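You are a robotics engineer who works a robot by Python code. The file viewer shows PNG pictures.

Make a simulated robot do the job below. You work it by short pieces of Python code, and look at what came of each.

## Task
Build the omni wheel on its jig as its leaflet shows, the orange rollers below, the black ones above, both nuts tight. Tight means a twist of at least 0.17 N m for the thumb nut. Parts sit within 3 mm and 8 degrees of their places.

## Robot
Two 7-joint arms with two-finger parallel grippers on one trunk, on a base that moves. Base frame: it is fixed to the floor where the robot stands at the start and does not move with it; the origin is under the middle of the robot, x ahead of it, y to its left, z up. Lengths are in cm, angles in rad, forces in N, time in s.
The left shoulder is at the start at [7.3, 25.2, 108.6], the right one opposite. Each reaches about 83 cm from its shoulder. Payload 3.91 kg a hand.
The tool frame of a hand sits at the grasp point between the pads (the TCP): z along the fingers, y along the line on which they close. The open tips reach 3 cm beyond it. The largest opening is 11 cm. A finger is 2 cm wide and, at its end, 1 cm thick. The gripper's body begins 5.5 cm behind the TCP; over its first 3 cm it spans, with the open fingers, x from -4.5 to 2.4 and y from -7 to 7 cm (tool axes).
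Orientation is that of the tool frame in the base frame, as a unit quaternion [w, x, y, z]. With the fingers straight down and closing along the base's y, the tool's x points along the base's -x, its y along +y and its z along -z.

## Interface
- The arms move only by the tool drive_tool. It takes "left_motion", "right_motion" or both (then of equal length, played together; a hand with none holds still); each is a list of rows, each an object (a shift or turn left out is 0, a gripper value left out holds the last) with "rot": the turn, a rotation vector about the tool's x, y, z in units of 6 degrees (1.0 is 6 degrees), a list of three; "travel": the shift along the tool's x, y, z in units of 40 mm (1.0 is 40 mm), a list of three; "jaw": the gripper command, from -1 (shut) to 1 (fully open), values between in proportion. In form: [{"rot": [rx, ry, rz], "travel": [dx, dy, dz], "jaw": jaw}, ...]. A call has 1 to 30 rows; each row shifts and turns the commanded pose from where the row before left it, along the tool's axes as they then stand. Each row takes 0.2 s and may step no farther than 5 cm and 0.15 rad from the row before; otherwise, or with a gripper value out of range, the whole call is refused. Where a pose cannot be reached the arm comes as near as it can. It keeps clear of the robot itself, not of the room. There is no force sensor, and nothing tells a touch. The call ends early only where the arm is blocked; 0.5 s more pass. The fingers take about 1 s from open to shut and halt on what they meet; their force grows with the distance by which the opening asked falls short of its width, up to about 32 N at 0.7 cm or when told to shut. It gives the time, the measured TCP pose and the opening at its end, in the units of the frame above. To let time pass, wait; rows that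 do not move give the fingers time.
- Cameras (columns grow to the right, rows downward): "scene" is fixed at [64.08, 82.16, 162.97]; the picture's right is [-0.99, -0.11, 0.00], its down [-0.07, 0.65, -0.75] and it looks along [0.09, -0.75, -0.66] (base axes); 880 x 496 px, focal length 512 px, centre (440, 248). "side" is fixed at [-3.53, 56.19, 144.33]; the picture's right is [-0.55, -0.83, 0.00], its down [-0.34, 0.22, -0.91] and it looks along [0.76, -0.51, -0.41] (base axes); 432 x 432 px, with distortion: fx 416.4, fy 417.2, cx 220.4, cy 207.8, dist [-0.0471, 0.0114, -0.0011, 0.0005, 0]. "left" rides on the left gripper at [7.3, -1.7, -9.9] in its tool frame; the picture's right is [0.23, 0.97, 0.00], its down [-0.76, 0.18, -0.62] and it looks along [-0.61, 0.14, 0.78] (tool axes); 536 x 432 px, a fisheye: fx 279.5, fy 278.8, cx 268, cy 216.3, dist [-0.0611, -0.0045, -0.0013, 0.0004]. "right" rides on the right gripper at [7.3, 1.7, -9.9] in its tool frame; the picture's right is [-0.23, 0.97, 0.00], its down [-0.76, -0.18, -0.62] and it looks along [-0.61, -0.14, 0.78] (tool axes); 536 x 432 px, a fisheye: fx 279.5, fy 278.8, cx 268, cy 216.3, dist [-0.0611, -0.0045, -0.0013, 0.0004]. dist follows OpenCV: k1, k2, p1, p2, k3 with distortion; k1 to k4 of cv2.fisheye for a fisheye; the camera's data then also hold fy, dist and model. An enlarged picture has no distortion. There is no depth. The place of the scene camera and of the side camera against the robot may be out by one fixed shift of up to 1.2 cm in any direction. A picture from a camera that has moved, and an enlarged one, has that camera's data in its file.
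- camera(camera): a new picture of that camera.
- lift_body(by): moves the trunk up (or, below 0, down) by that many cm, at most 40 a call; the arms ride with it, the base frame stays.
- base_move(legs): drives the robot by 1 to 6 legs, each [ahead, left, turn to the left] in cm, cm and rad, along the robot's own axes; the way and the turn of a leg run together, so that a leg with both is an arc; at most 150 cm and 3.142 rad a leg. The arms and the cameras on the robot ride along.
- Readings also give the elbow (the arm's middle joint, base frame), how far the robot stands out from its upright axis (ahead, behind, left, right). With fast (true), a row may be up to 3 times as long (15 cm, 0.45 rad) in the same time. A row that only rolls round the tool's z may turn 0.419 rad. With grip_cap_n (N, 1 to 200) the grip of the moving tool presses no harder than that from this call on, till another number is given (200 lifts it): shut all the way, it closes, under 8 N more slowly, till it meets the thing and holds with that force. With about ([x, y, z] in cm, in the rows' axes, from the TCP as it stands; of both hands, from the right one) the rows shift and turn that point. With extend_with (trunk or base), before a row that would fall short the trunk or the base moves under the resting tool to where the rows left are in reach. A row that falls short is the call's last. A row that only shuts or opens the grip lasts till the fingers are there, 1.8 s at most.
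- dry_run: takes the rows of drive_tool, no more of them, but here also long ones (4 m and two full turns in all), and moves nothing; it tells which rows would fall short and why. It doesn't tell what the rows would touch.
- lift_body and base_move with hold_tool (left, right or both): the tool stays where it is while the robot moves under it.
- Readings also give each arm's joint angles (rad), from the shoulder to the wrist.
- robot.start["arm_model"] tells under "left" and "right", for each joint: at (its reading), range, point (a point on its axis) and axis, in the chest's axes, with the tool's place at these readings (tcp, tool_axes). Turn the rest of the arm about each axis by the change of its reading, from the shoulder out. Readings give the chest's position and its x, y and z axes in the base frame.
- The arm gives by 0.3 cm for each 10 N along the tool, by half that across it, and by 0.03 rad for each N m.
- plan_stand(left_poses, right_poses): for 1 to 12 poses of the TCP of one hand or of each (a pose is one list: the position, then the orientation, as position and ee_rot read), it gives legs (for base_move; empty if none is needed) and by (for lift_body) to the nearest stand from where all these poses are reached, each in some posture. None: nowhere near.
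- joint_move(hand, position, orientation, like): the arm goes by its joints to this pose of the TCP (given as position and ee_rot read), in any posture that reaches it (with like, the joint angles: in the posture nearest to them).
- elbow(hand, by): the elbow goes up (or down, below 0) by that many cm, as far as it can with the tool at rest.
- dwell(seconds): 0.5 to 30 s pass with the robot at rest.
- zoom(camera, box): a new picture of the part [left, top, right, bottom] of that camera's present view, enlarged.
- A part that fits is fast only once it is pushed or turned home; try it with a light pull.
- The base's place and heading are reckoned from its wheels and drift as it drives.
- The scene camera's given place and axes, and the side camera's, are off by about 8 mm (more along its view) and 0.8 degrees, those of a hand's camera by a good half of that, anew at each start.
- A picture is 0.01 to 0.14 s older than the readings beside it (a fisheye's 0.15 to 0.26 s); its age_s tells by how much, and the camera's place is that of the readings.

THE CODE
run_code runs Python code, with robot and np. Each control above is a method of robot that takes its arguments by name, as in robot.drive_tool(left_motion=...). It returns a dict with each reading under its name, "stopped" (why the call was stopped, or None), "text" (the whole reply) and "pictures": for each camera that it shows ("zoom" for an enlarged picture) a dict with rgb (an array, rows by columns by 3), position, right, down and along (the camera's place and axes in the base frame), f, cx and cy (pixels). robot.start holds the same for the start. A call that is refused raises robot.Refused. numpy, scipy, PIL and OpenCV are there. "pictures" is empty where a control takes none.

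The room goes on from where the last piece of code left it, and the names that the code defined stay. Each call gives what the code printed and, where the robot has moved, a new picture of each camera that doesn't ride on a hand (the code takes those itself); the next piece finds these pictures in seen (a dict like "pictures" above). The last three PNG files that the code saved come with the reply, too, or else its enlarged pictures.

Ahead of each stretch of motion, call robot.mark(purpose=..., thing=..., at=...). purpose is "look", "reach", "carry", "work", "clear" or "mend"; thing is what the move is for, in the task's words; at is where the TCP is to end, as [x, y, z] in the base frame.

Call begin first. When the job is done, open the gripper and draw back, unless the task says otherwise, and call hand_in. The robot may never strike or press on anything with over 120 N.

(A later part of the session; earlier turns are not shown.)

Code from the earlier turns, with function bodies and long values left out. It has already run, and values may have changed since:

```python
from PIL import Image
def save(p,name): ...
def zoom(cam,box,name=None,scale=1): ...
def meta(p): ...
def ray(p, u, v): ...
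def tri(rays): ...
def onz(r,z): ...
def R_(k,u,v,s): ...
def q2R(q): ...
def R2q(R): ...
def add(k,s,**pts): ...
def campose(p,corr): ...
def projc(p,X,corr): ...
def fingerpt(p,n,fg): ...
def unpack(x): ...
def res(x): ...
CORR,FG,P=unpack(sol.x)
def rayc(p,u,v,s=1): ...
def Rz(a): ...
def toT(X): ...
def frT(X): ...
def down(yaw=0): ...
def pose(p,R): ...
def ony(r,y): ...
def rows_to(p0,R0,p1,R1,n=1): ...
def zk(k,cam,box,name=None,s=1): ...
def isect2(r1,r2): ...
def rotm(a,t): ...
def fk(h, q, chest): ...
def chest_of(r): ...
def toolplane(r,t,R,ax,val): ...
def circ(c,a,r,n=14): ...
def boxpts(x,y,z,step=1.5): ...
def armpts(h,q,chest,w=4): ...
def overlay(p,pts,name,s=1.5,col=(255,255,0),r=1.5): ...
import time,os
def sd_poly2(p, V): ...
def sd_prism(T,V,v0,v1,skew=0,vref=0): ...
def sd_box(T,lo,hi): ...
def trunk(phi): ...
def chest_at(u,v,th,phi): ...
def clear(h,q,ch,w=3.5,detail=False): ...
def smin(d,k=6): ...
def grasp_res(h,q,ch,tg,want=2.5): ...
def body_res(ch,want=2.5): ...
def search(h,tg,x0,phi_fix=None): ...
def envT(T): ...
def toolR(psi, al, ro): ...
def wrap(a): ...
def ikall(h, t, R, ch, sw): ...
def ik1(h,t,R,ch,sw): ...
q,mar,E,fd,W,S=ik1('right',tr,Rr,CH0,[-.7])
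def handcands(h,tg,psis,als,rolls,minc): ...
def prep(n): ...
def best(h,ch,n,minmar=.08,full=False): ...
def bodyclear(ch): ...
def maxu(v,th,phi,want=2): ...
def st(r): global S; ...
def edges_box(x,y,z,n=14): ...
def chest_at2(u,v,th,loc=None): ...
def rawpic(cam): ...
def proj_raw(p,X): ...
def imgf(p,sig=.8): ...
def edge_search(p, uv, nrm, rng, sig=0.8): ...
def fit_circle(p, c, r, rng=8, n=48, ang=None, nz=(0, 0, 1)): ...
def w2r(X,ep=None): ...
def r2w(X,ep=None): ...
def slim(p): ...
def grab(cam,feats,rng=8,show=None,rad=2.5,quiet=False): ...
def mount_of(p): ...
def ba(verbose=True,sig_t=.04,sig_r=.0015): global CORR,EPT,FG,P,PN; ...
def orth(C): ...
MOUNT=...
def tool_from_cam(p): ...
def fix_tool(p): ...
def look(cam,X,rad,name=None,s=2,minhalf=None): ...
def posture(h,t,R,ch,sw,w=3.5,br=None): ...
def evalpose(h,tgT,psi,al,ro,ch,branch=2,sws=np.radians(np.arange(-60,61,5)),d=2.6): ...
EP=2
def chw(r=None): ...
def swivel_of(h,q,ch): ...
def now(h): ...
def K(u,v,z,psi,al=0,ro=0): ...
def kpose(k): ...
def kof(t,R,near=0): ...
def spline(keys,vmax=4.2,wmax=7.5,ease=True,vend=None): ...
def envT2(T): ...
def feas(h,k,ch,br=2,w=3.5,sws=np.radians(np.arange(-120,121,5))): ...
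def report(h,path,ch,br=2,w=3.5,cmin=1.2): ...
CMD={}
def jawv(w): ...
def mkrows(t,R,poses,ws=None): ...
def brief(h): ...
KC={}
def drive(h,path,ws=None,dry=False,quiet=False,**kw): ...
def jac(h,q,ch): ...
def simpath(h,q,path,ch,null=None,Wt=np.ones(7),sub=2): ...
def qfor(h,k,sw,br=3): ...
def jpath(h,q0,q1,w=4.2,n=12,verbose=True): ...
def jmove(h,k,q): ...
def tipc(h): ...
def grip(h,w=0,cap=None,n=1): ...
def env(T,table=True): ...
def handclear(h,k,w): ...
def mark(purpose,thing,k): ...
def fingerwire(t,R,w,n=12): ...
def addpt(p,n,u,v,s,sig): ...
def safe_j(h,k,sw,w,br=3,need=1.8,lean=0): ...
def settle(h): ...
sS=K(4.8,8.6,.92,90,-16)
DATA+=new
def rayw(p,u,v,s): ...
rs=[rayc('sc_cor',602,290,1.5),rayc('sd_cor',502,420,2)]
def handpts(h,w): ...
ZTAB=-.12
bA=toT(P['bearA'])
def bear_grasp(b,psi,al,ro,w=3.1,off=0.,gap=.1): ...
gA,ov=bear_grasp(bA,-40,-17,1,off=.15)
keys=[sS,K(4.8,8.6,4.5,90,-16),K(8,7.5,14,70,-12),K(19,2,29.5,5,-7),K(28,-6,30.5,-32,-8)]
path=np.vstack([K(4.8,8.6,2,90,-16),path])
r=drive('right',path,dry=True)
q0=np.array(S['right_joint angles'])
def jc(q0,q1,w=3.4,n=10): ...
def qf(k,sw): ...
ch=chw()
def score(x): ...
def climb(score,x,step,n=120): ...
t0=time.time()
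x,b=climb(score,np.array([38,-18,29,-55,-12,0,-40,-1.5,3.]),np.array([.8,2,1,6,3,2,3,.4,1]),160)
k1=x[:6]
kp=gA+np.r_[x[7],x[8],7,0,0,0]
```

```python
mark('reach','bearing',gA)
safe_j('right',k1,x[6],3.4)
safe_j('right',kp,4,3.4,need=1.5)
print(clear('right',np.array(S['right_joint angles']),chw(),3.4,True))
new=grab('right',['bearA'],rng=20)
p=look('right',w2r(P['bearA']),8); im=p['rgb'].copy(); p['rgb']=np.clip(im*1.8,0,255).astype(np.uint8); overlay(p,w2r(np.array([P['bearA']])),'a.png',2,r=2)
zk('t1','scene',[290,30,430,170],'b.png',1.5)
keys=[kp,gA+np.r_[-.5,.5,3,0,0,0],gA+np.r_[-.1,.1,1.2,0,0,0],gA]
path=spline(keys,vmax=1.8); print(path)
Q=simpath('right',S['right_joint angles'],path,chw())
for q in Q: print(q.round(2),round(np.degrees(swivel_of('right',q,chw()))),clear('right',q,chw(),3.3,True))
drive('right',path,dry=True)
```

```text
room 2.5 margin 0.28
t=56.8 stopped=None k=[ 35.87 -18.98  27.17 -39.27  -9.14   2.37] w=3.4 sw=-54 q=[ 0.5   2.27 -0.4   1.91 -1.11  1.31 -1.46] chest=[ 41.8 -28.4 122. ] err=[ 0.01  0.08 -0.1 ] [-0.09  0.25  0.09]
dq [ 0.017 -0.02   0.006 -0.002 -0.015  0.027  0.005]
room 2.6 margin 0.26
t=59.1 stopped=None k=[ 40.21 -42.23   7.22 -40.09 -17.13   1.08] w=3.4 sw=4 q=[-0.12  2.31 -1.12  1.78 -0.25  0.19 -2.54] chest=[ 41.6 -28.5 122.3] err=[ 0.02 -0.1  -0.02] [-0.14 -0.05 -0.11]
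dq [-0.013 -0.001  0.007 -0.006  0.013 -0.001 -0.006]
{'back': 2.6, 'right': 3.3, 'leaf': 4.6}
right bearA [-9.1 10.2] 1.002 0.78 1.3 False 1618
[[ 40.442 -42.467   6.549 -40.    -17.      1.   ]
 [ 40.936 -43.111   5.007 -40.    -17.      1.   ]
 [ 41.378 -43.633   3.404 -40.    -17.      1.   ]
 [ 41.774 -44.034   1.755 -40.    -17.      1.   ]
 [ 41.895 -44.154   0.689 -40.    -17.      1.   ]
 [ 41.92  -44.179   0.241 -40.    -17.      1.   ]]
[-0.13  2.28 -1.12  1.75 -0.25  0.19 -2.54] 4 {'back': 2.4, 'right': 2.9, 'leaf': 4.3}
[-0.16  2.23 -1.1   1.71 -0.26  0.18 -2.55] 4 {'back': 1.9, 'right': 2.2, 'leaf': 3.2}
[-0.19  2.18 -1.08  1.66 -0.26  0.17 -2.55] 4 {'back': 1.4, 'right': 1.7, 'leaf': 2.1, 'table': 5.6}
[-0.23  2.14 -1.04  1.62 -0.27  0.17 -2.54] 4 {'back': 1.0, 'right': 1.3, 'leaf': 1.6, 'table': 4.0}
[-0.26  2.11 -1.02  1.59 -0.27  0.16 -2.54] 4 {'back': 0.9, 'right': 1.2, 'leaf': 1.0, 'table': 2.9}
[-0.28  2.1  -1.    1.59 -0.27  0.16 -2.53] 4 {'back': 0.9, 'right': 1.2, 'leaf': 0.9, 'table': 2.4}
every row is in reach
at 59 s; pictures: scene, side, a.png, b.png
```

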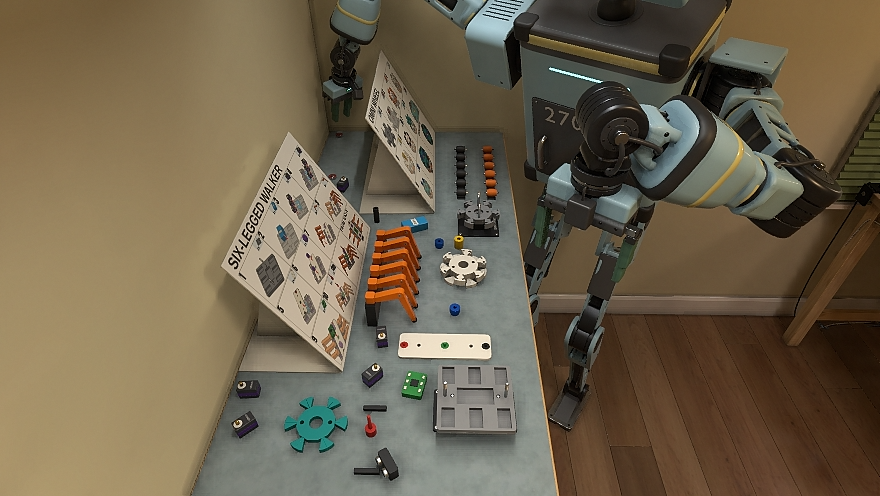

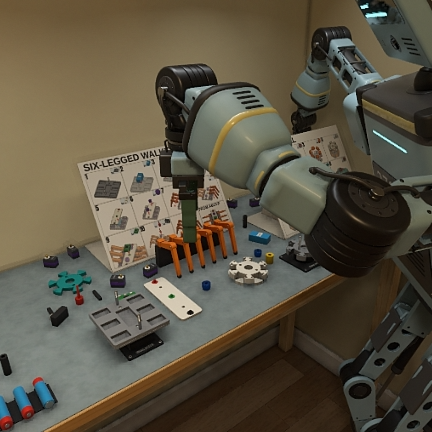

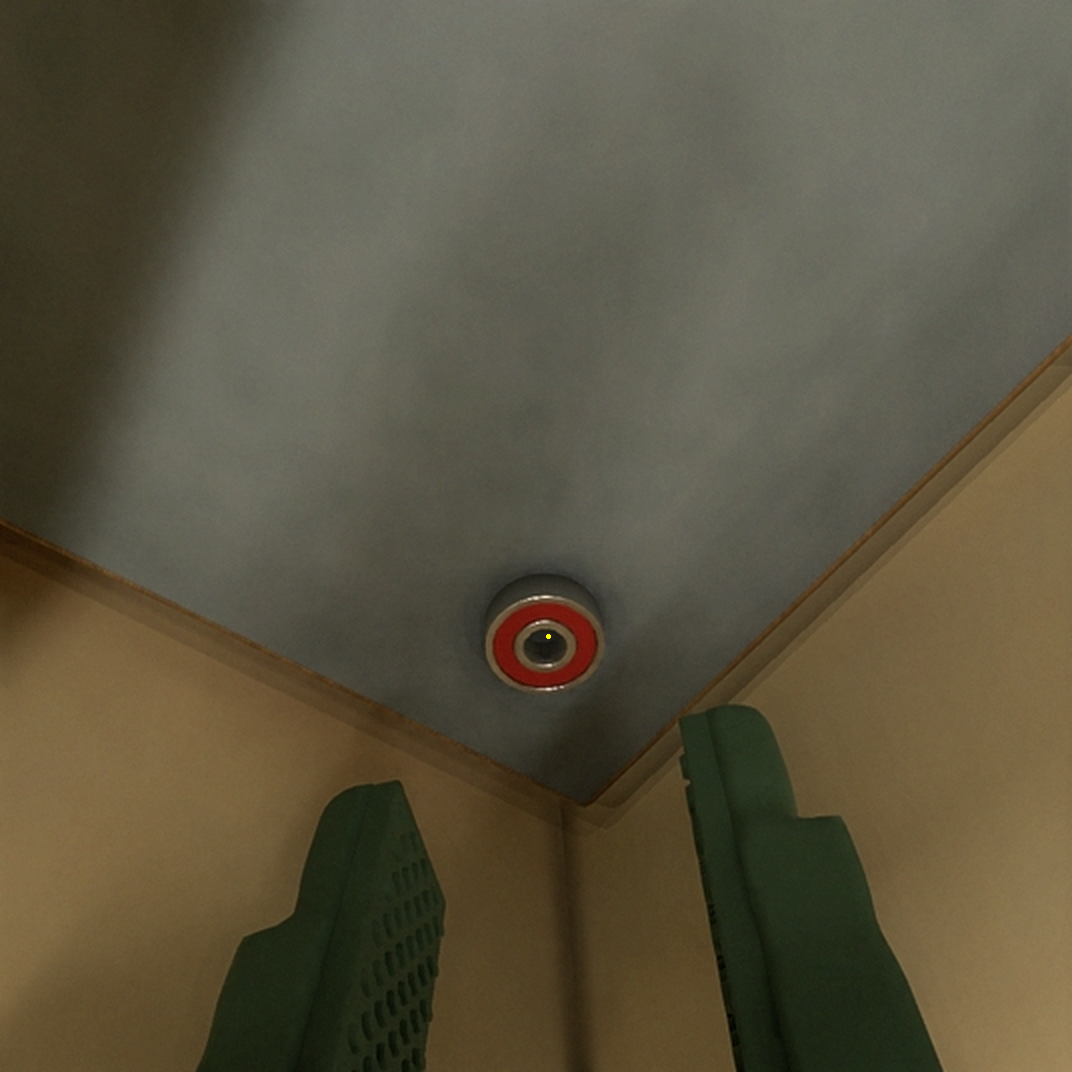

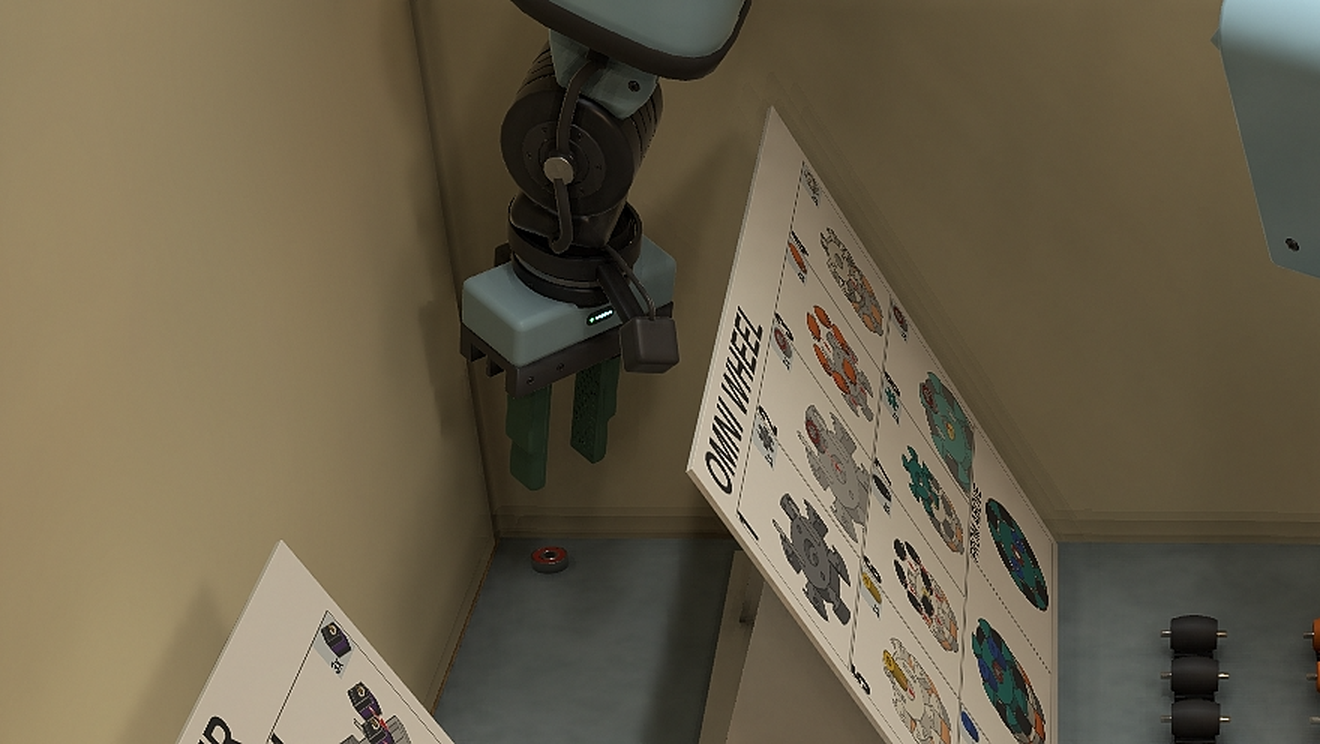

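```python
p['ep']=EP
for px in((567,900),(576,1060)):
    rw=rayw(p,*px,2); print([toT(isect2(rw,a))[:2] for a in rs])
path=np.array([kp+(gA-kp)*np.array([a,a,b,0,0,0]) for a,b in((.15,.12),(.42,.35),(.68,.57),(.88,.74),(.92,.79),(.92,.79))])
mark('reach','bearing',gA)
drive('right',path,3.3); print(clear('right',np.array(S['right_joint angles']),chw(),3.3,True))
def meas_circle(cam,X,r,rng=20,rad=2.5,show=None,ang=None):
    # centre of a level circle at known height, in the world frame of this picture's camera place
    Xr=w2r(X) if cam in MOUNT else X
    p=look(cam,Xr,rad); p['ep']=EP; uv,rr,e,g=fit_circle(p,Xr,r,rng=rng,ang=ang)
    Y=onz(rayw(p,uv[0]-.5,uv[1]-.5,1),X[2])
    if show: overlay(p,circ(w2r(Y) if cam in MOUNT else Y,np.array([0,0,1.]),rr,40),show,2,r=1)
    return Y,rr,e,g,p
Y,rr,e,g,p=meas_circle('right',P['bearA'],.95,show='a.png',rad=4); t,R=tool_from_cam(p)
print(toT(Y),rr,e,g,'in tool',(w2r(Y)-t)@R,'expected',(P['bearA']-CMD['right'][0])@CMD['right'][1])
zk('t1','scene',[290,30,430,170],'b.png',1.5); zk('t2','side',[250,60,370,180],'c.png',2)
```

```text
[array([ 46.438, -49.715]), array([ 39.684, -41.505])]
[array([ 46.466, -49.822]), array([ 38.699, -40.336])]
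t=60.8 stopped=None k=[ 41.82 -44.02   1.59 -40.04 -17.13   1.08] w=3.4 sw=4 q=[-0.23  2.14 -1.04  1.62 -0.29  0.17 -2.52] chest=[ 41.6 -28.4 122.3] err=[ 0.03 -0.   -0.12] [-0.14 -0.05 -0.07]
{'back': 1.0, 'right': 1.4, 'leaf': 1.6, 'table': 3.9}
[ 41.845 -44.147   0.563] 0.9416908829886805 0.20485971779686163 1.9906969384809363 in tool [ 0.17  -0.026  4.029] expected [ 0.311 -0.015  4.105]
at 61 s; pictures: scene, side, a.png, b.png, c.png
```

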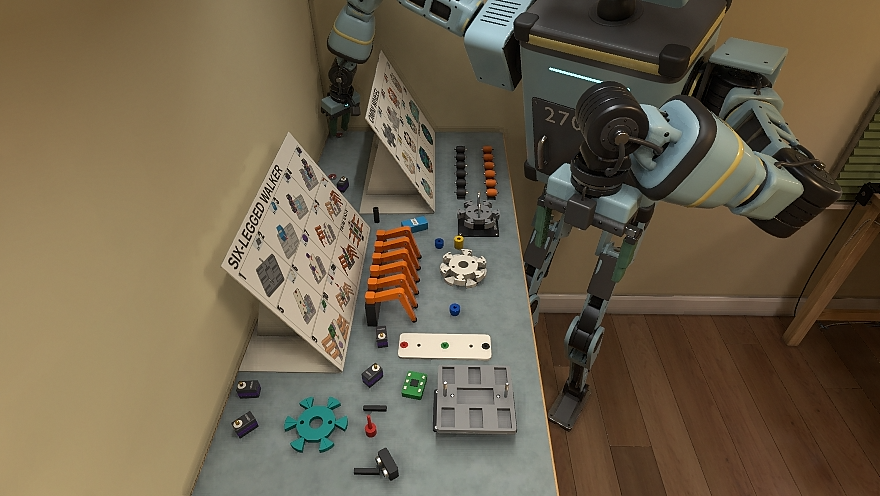

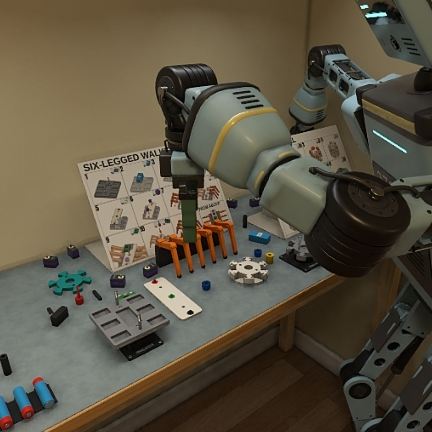

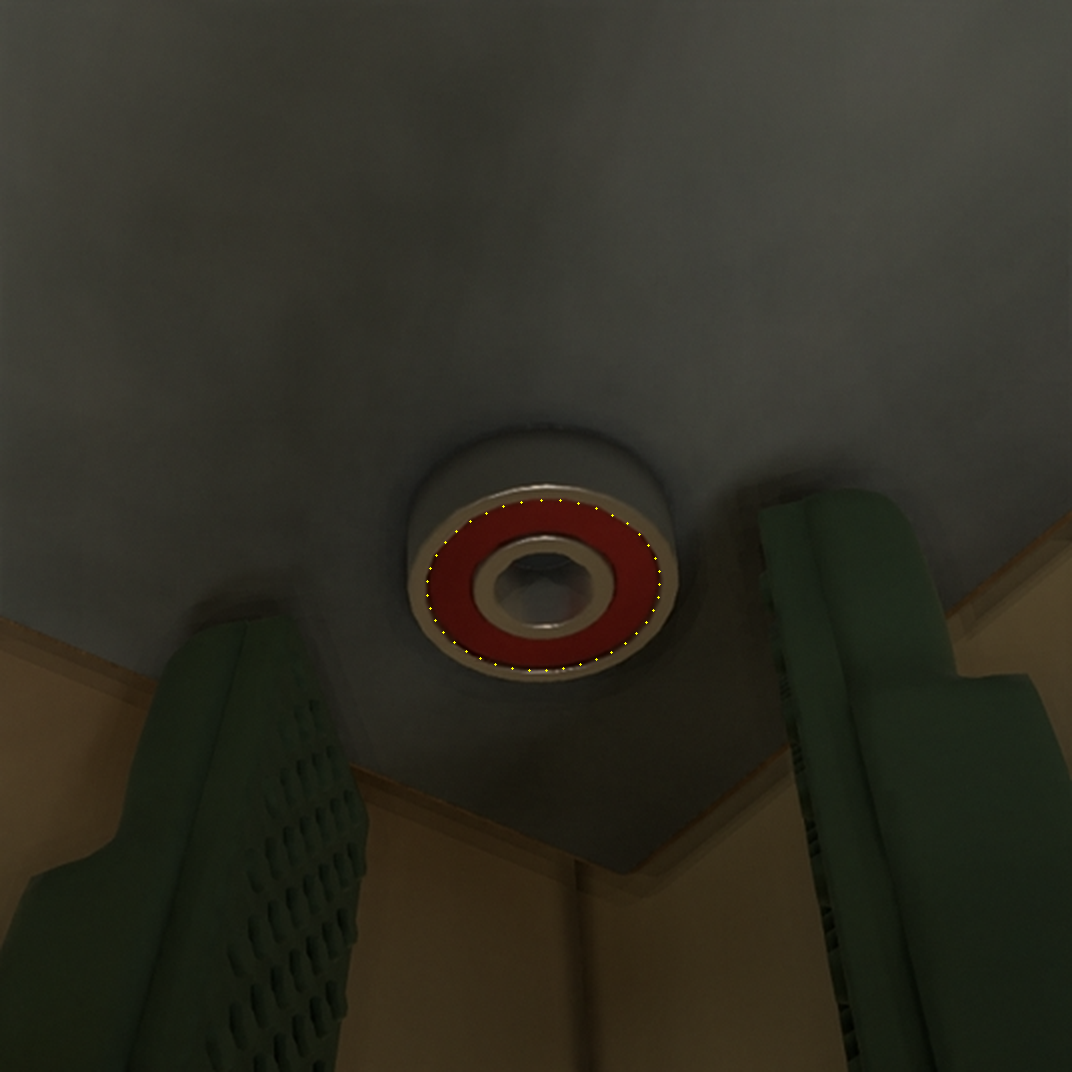

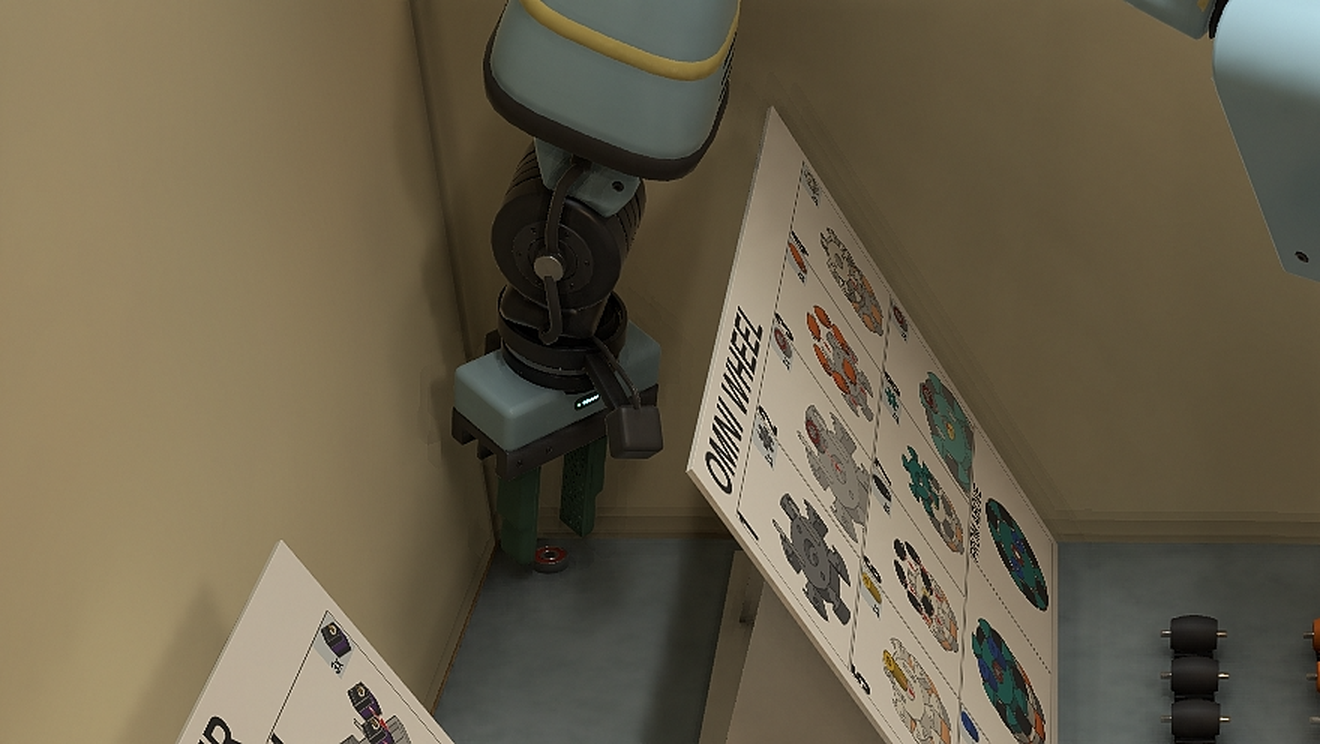

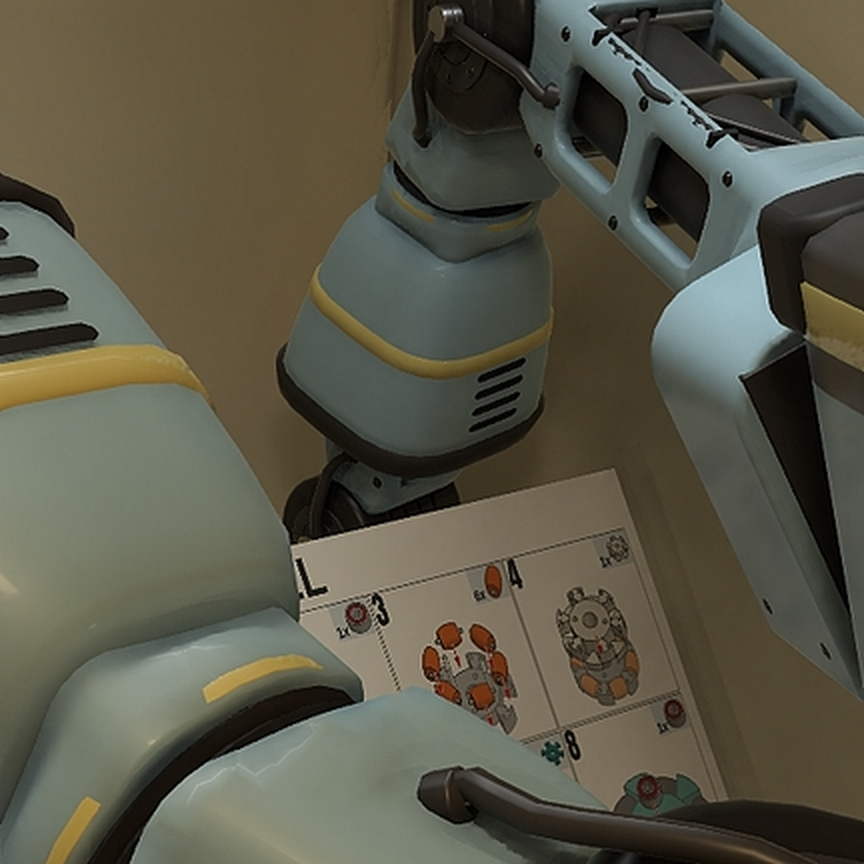

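```python
gA2=gA+np.r_[.03,-.04,.04,0,0,0]; kc=KC['right']
mark('reach','bearing',gA2)
drive('right',[kc+(gA2-kc)*.65,gA2])
grip('right',0,15)
p=look('right',tipc('right'),3.5); p['rgb']=np.clip(p['rgb']*2.,0,255).astype(np.uint8); save(p,'a.png'); Image.open('a.png').resize((1072,1072),Image.LANCZOS).save('a.png')
assert 2.0<S['right_width']<2.25
sA=K(8.7,4.0,gA2[2]+.03,45,-17,0)
mark('carry','bearing',sA)
path=np.array([kp+(gA2-kp)*np.array([a,a,b,0,0,0]) for a,b in((.97,.9),(.75,.65),(.4,.35),(.1,.1),(0,0))])
drive('right',path); print(clear('right',np.array(S['right_joint angles']),chw(),2.3,True))
p=look('right',tipc('right'),3.5); p['rgb']=np.clip(p['rgb']*2.,0,255).astype(np.uint8); save(p,'b.png'); Image.open('b.png').resize((1072,1072),Image.LANCZOS).save('b.png')
q0=np.array(S['right_joint angles'])
for kx,sw in((K(35.9,-19,28,-40,-9),-52),(K(35,-16,29.5,-35,-9),-54),(K(34,-14,30,-30,-9),-56),(K(33,-11,30.5,-25,-9),-58)):
    print(kx,jpath('right',q0,qfor('right',kx,sw),2.2,n=24,verbose=False),jpath('right',q0,qfor('right',kx,sw-10),2.2,n=24,verbose=False))
```

```text
t=61.4 stopped=None k=[ 41.99 -44.26   0.28 -40.06 -17.07   1.13] w=3.4 sw=4 q=[-0.27  2.1  -1.    1.59 -0.3   0.16 -2.51] chest=[ 41.6 -28.4 122.3] err=[ 0.04 -0.03  0.  ] [-0.14  0.02 -0.1 ]
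t=62.7 stopped=None k=[ 41.98 -44.25   0.3  -40.07 -17.08   1.11] w=2.08 sw=4 q=[-0.27  2.1  -1.    1.59 -0.3   0.16 -2.51] chest=[ 41.6 -28.4 122.3] err=[ 0.03 -0.02  0.02] [-0.13  0.   -0.1 ]
t=64.2 stopped=None k=[ 40.28 -42.26   7.18 -40.09 -17.11   1.07] w=2.08 sw=4 q=[-0.11  2.3  -1.12  1.78 -0.3   0.19 -2.49] chest=[ 41.6 -28.4 122.3] err=[ 0.08 -0.12 -0.06] [-0.12 -0.05 -0.11]
{'back': 2.6, 'right': 3.3, 'leaf': 4.6}
[ 35.9 -19.   28.  -40.   -9.    0. ] 2.6418784592288915 2.104507201616798
[ 35.  -16.   29.5 -35.   -9.    0. ] 2.6330691947631095 2.022614001289907
[ 34. -14.  30. -30.  -9.   0.] 2.0929263505325646 1.3283655516610224
[ 33.  -11.   30.5 -25.   -9.    0. ] 1.555633759835421 0.7332576533965494
at 64 s; pictures: scene, side, a.png, b.png
```

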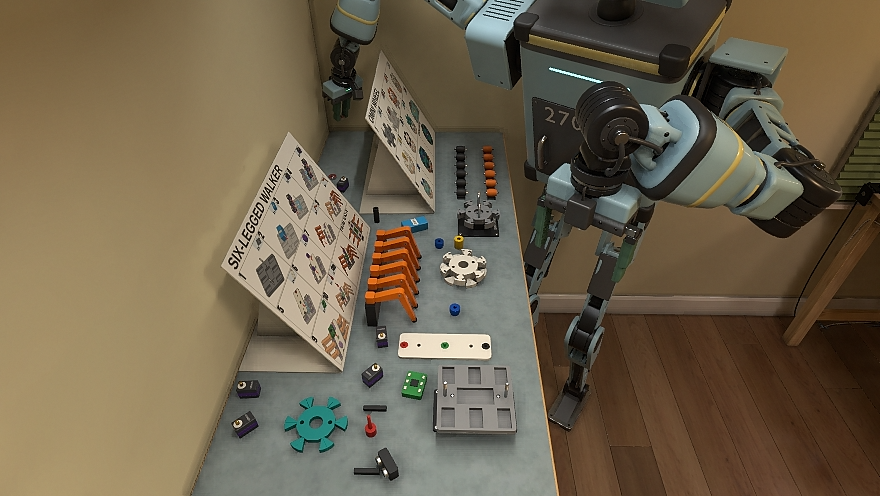

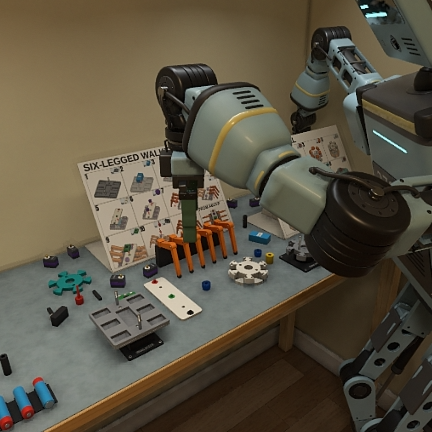

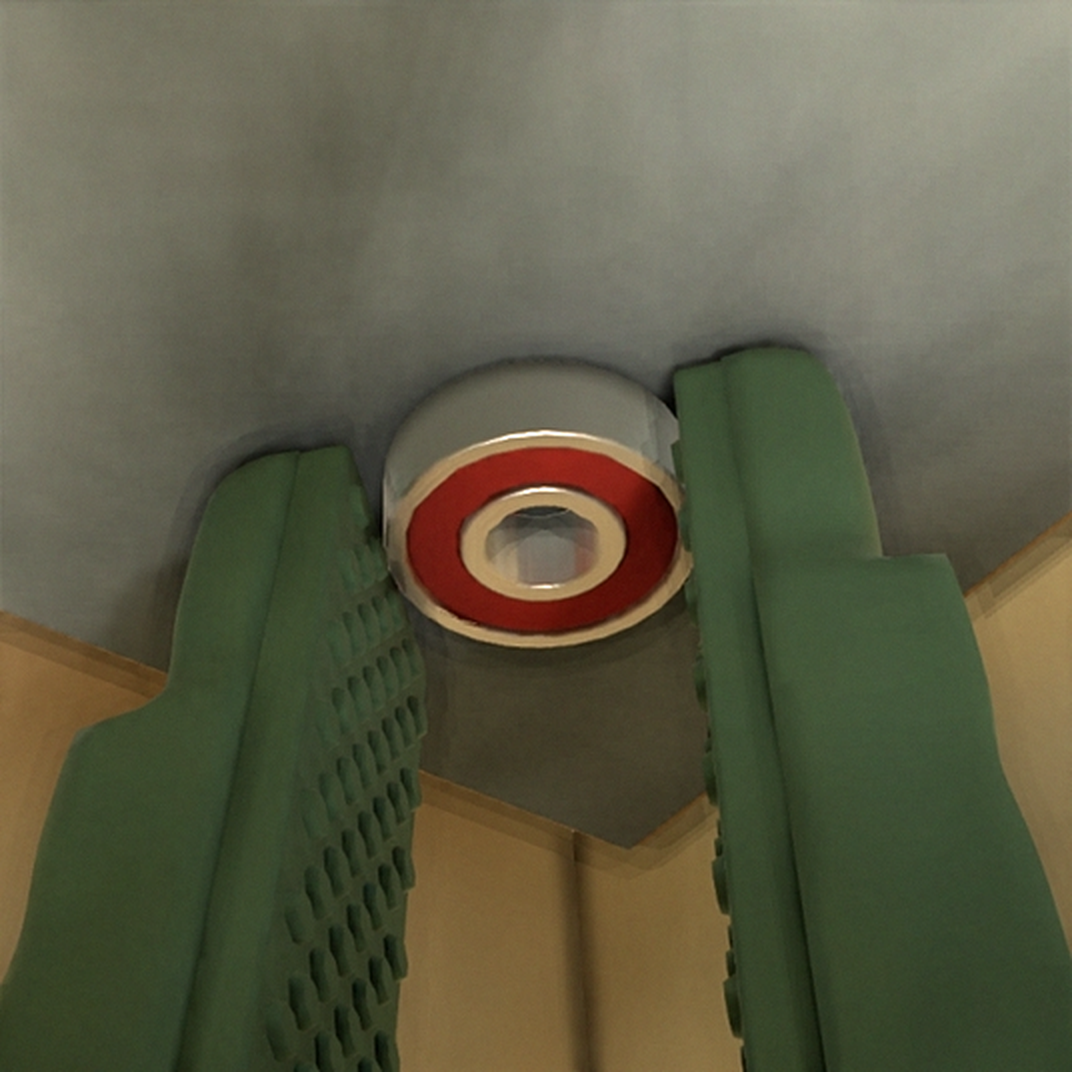

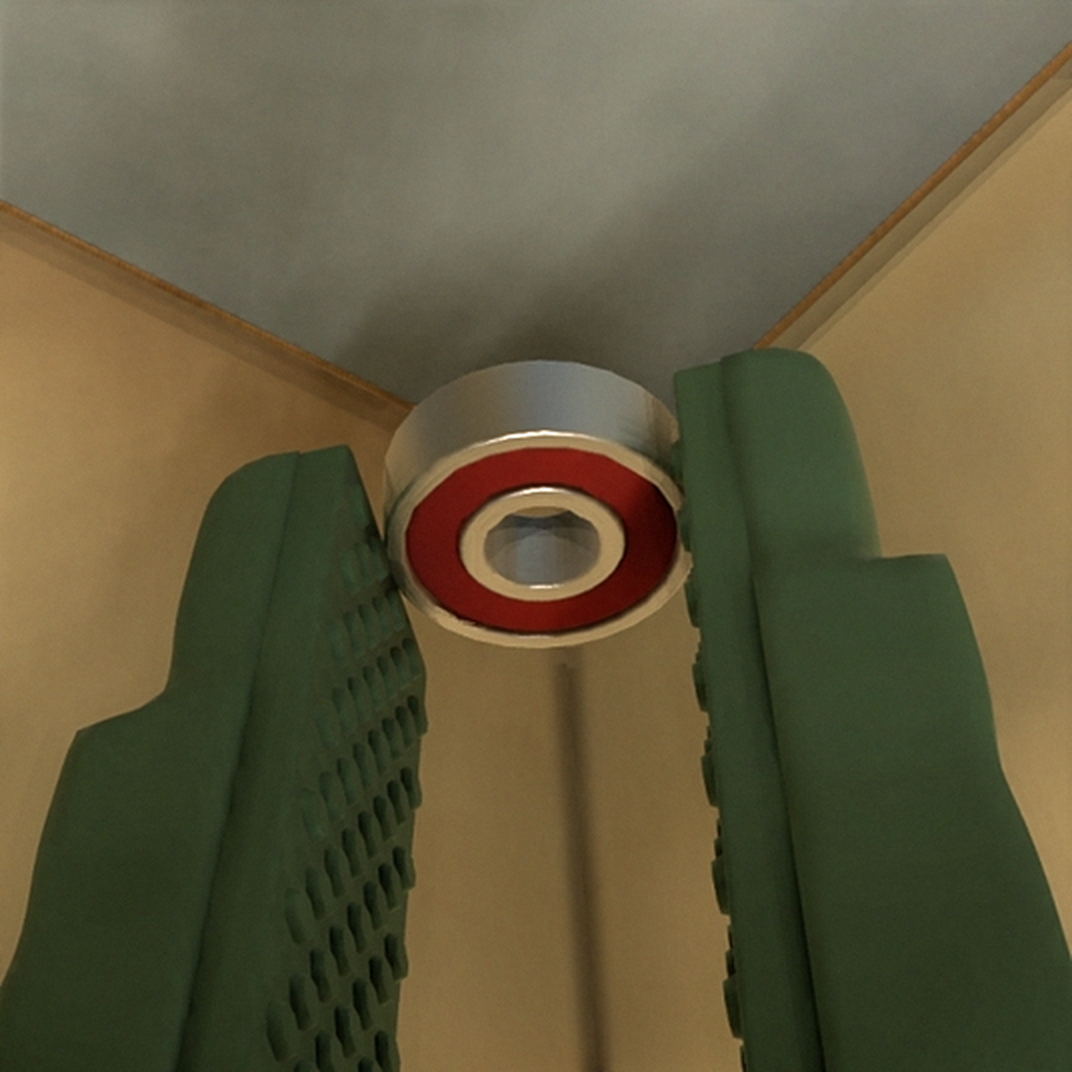

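```python
mark('carry','bearing',sA)
kx=K(35,-16,29.5,-35,-9)
safe_j('right',kx,-54,2.2)
assert 2.0<S['right_width']<2.15
keys=[kx,K(29,-7,30.5,-20,-8),K(21,0,29.5,0,-8),K(10.5,4,14,35,-13),K(8.7,4,4.5,45,-17),sA]
path=spline(keys); print(len(path),[handclear('right',k,3.0)[1] for k in path]); 
r=drive('right',path,dry=True); assert 'every row' in r['text'] and min(handclear('right',k,3.0)[1] for k in path)>.9
drive('right',np.vstack([path,path[-1:]]))
print(clear('right',np.array(S['right_joint angles']),chw(),2.2,True))
p=look('right',tipc('right'),7,'a.png',2); look('scene',frT([7,5,2]),8,'b.png',1.5)
```

```text
room 2.6 margin 0.27
t=67.3 stopped=None k=[ 35.02 -15.98  29.46 -35.05  -8.98   0.16] w=2.08 sw=-53 q=[ 0.47  2.3  -0.31  1.92 -1.06  1.29 -1.49] chest=[ 41.6 -28.4 122.3] err=[ 0.02  0.03 -0.04] [-0.11  0.11 -0.08]
dq [-0.01   0.009  0.004 -0.002  0.008 -0.005 -0.002]
16 [np.float64(6.3), np.float64(5.2), np.float64(4.3), np.float64(3.8), np.float64(3.9), np.float64(5.1), np.float64(6.5), np.float64(7.5), np.float64(8.1), np.float64(8.4), np.float64(8.1), np.float64(6.6), np.float64(4.9), np.float64(2.5), np.float64(1.1), np.float64(1.1)]
right hand would fall short: row 13 (row 13: joint 4 at its end (1 is at the shoulder); short by 3.0 cm and 0.07 rad; another posture of the arm reaches the last pose; with extend_with the robot looks for a place from which the rows are in reach)
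Traceback (most recent call last):
  File "code71", line 8, in <module>
    r=drive('right',path,dry=True); assert 'every row' in r['text'] and min(handclear('right',k,3.0)[1] for k in path)>.9
                                           ^^^^^^^^^^^^^^^^^^^^^^^^^^^^^^^^^^^^^^^^^^^^^^^^^^^^^^^^^^^^^^^^^^^^^^^^^^^^^^
AssertionError
at 67 s; pictures: scene, side
```

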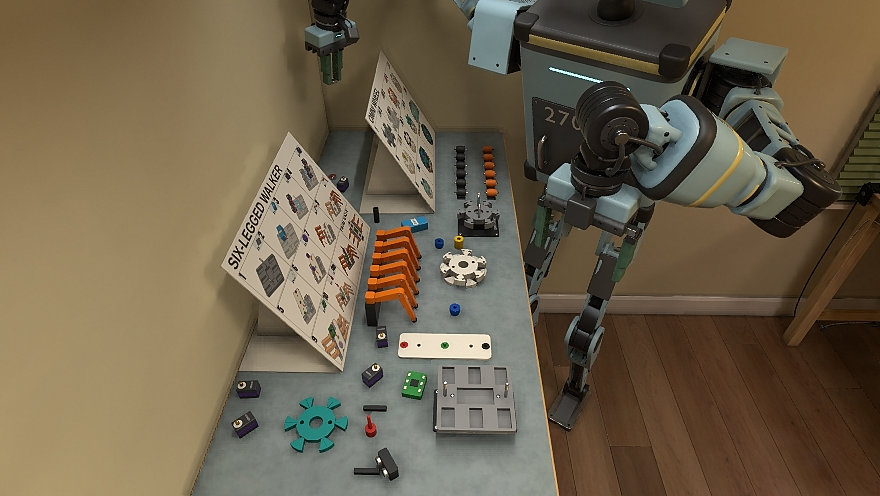

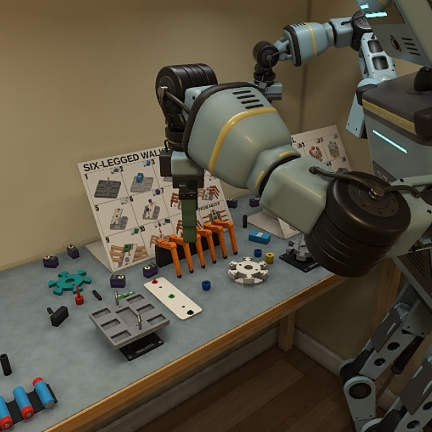

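```python
sA=K(8.9,4.2,gA2[2]+.03,38,-17,0)
keys=[kx,K(29,-7,30.5,-20,-7),K(21,1,29.5,-3,-5),K(12,7,15,20,-6),K(9.6,5.2,6,33,-12),K(8.9,4.2,2,38,-17),sA]
path=spline(keys); print(len(path),[float(handclear('right',k,3.0)[1]) for k in path]); report('right',path[-7:],chw(),br=3)
r=drive('right',path,dry=True); assert 'every row' in r['text'] and min(handclear('right',k,3.0)[1] for k in path)>.9
mark('carry','bearing',sA)
drive('right',np.vstack([path,path[-1:]]))
print(clear('right',np.array(S['right_joint angles']),chw(),2.2,True))
p=look('right',tipc('right'),7,'a.png',2); look('scene',frT([7,5,2]),8,'b.png',1.5)
```

```text
16 [6.3, 5.2, 4.3, 3.9, 3.9, 5.3, 7.4, 8.7, 9.5, 8.9, 5.7, 4.1, 5.2, 2.3, 1.1, 1.1]
[13.2  6.7 18.2 15.7 -5.7  0. ] hand 9.7 sw -85.0 -45.0  clear only [-100.  120.] [-0.6   2.3   0.91  2.26 -1.4   1.24 -1.24]
[11.8  7.  14.5 20.7 -6.1  0. ] hand 9.7 sw -80.0 -50.0  clear only [-95. 120.] [-0.71  2.33  0.92  2.29 -1.52  1.2  -1.21]
[10.7  6.4 10.8 26.3 -8.   0. ] hand 8.8 sw -75.0 -50.0  clear only [-90. 120.] [-0.73  2.4   0.81  2.34 -1.68  1.08 -1.16]
[  9.8   5.5   7.1  31.5 -11.    0. ] hand 7.3 sw -75.0 -55.0  clear only [-80. 120.] [-0.92  2.37  0.87  2.4  -1.93  1.16 -1.11]
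[  9.1   4.5   3.8  36.5 -15.3   0. ] hand 6.0 sw -70.0 -55.0  clear only [-75. 120.] [-0.96  2.45  0.74  2.44 -2.18  1.13 -0.97]
[  8.9   4.2   1.4  38.  -17.    0. ] hand 5.1 sw -65.0 -55.0  clear only [-70. 120.] [-1.05  2.46  0.72  2.43 -2.32  1.15 -0.93]
[  8.9   4.2   0.3  38.  -17.    0. ] hand 4.7 sw -59.99999999999999 -55.0  clear only [-65. 120.] [-1.02  2.53  0.64  2.41 -2.35  1.09 -0.85]
every row is in reach
t=70.9 stopped=None k=[  8.93   4.02   0.19  37.86 -16.96  -0.32] w=2.08 sw=-59 q=[-1.07  2.48  0.7   2.41 -2.35  1.13 -0.9 ] chest=[ 41.6 -28.6 122.4] err=[ 0.04 -0.19 -0.12] [ 0.21  0.22 -0.05]
{'leaf': 4.5, 'legs': 2.1, 'jig': 1.4, 'table': 2.6}
at 71 s; pictures: scene, side, a.png, b.png
```

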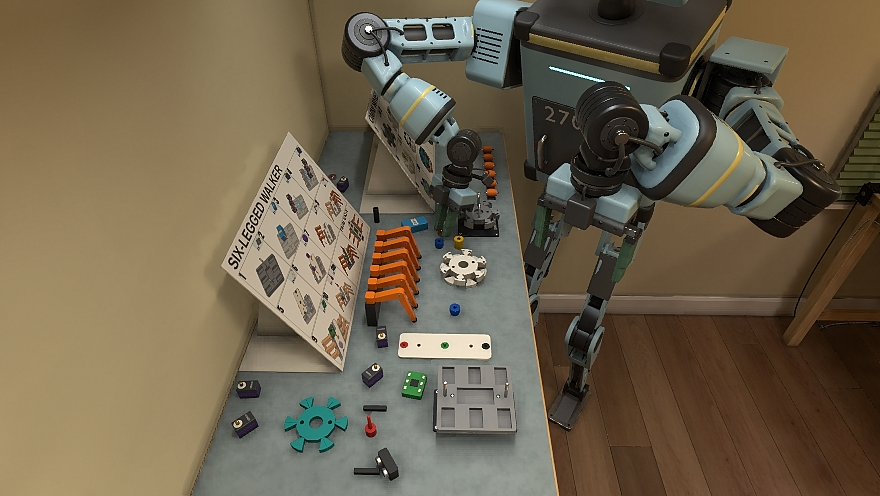

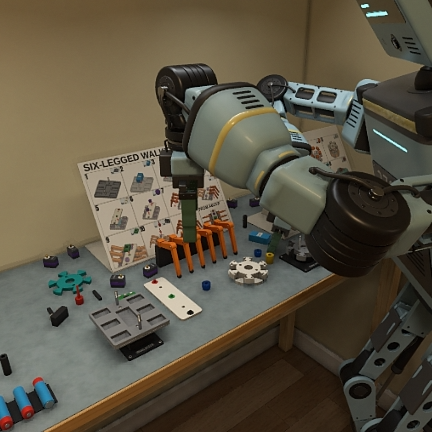

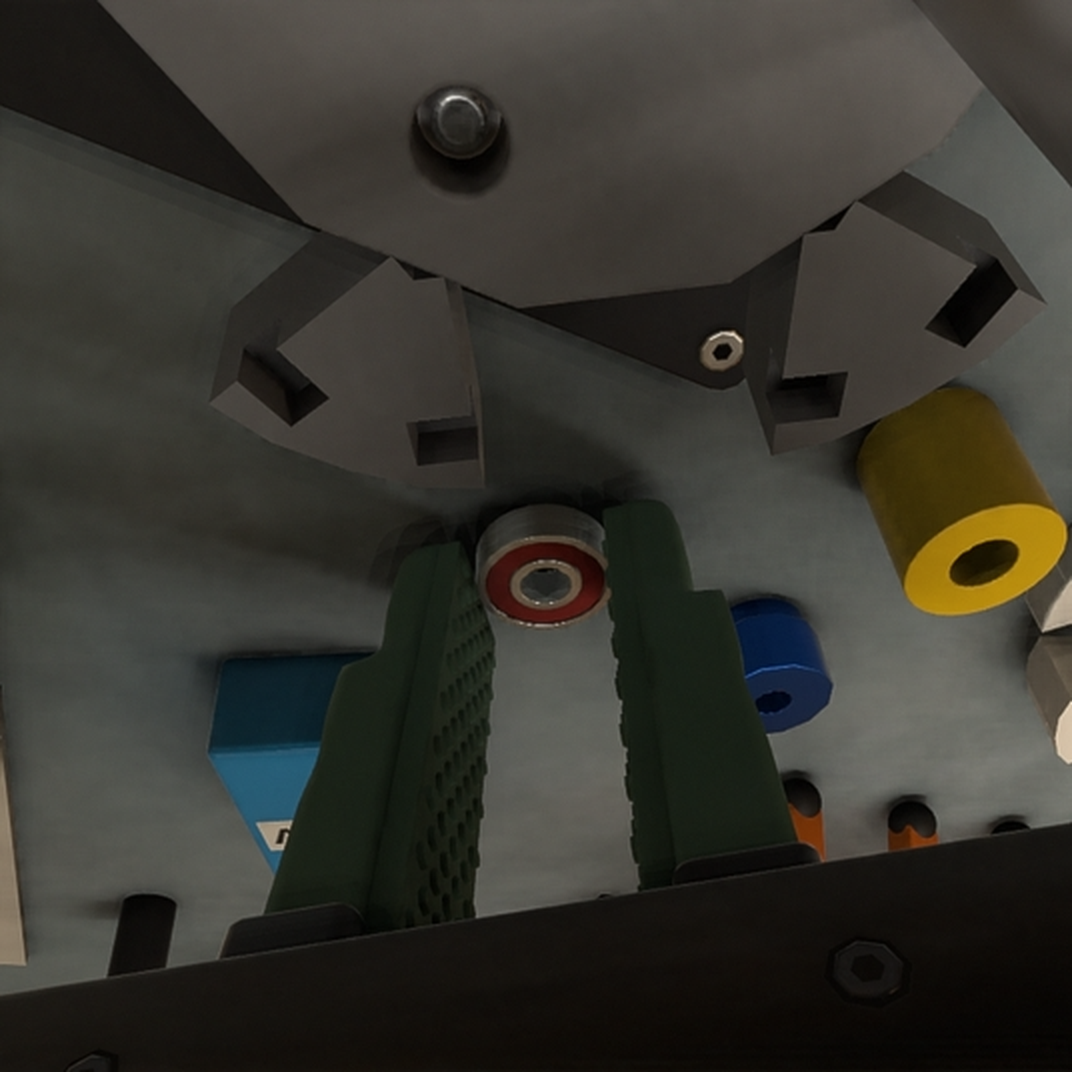

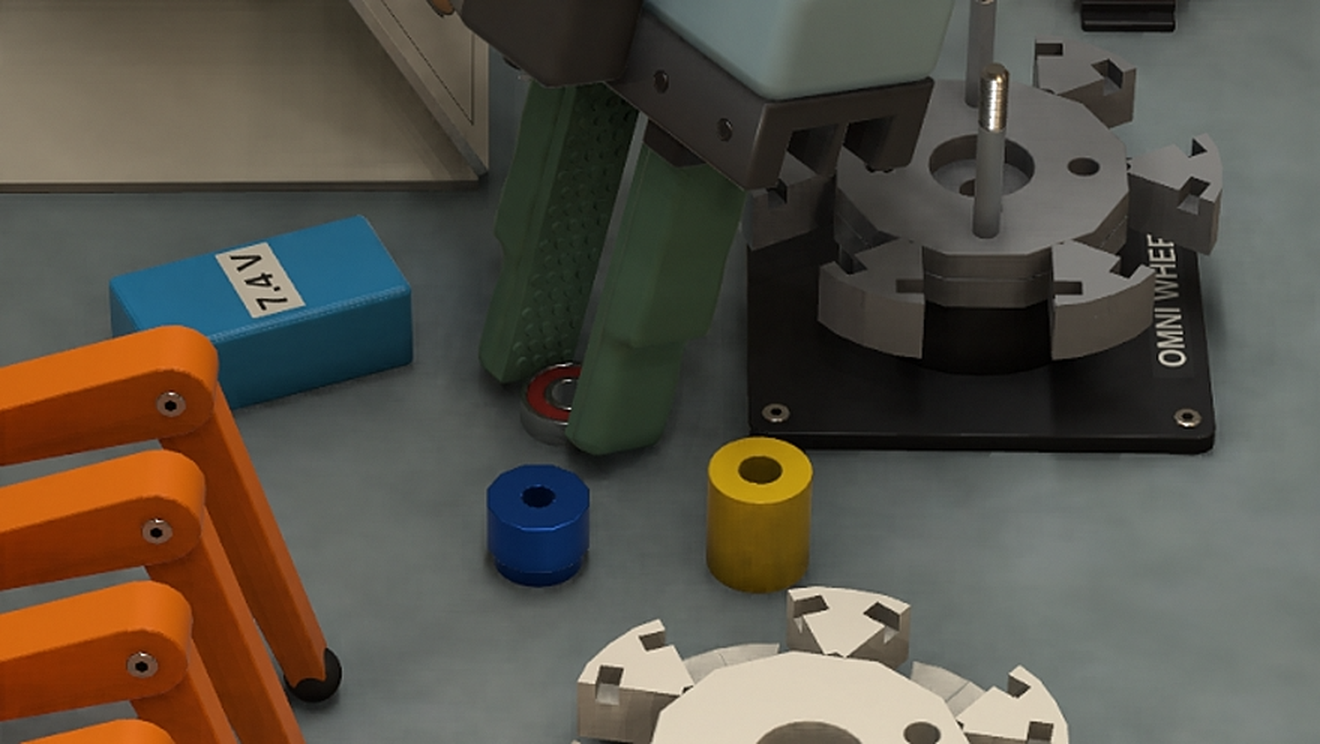

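```python
mark('clear','bearing',K(9.1,4.5,4,38,-17))
grip('right',3.1)
new=grab('right',['scrFL','ctr','holeF','holeN'],rng=14); DATA+=new
bB=toT(P['bearB']); gB=K(bB[0],bB[1],ZTAB+.30,-10,0)
keys=[sA,K(8.9,4.2,2,38,-17),K(9.6,5.2,6,33,-12),K(12,7,15,20,-6),K(21,1,29.5,-3,-5),K(30,-7,31,-15,-5)]
path=spline(keys,ease='out'); path=np.vstack([K(8.9,4.2,1.5,38,-17),path])
r=drive('right',path,dry=True); assert 'every row' in r['text']
mark('reach','bearing',gB)
drive('right',path,[None]*4+[3.6]*(len(path)-4))
q0=np.array(S['right_joint angles']); ch=chw()
def score(x):
    k1=x[:6]; kp=gB+np.r_[x[7],x[8],5.5,0,x[9],0]; qa,m=qf(k1,x[6]); qb,_=qf(k1,x[6]-10); qp,m2=qf(kp,-24); qp2,_=qf(kp,-34)
    return min(jc(q0,qa,3.6,8),jc(qa,qp,3.6,8),jc(qa,qp2,3.6,8)+.3,jc(qb,qp,3.6,8))+min(0,m-.1)*10-.1*max(0,abs(x[8])-1)-.3*max(0,abs(x[7])-1)
for al in(-3,-6):
    for sw in(-24,-40): print('direct',al,sw,jpath('right',q0,qfor('right',gB+np.r_[0,0,5.5,0,al,0],sw),3.6,n=24,verbose=False))
x,b=climb(score,np.array([37.5,-16,27,-20,-6,0,-52,0,0,-3.]),np.array([.8,2,1.5,6,3,2,3,.4,.6,1.5]),100); print(x.round(1),b)
```

```text
t=71.9 stopped=None k=[  8.86   4.02   0.08  37.86 -16.88  -0.28] w=3.06 sw=-59 q=[-1.08  2.48  0.7   2.41 -2.36  1.13 -0.9 ] chest=[ 41.6 -28.6 122.4] err=[-0.02 -0.19 -0.23] [ 0.14  0.26 -0.06]
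right scrFL [5.1 1.7] 0.281 0.52 2.3 False 960
right ctr [7.7 4.9] 1.134 0.47 1.1 False 443
right holeF [8.2 2.6] 0.335 0.43 1.0 False 486
right holeN [-12.6  -4.1] 0.337 1.01 0.0 False 386
every row is in reach
t=75.2 stopped=None k=[ 29.88  -6.97  31.07 -14.79  -4.98  -0.12] w=3.57 sw=-92 q=[-0.18  1.81  0.85  1.96 -1.32  1.83 -1.4 ] chest=[ 41.6 -28.6 122.2] err=[-0.12  0.02  0.07] [ 0.13 -0.01  0.22]
direct -3 -24 -0.27465526647030813
direct -3 -40 -0.20488105276457247
direct -6 -24 -0.31285536590009266
direct -6 -40 -0.09474015542732714
[ 37.6 -13.2  25.5 -54.5  -6.7  -4.1 -53.8  -0.1   1.5  -5.5] 2.749978442809279
at 75 s; pictures: scene, side, 343_zoom.png, 344_zoom.png, 345_zoom.png
```

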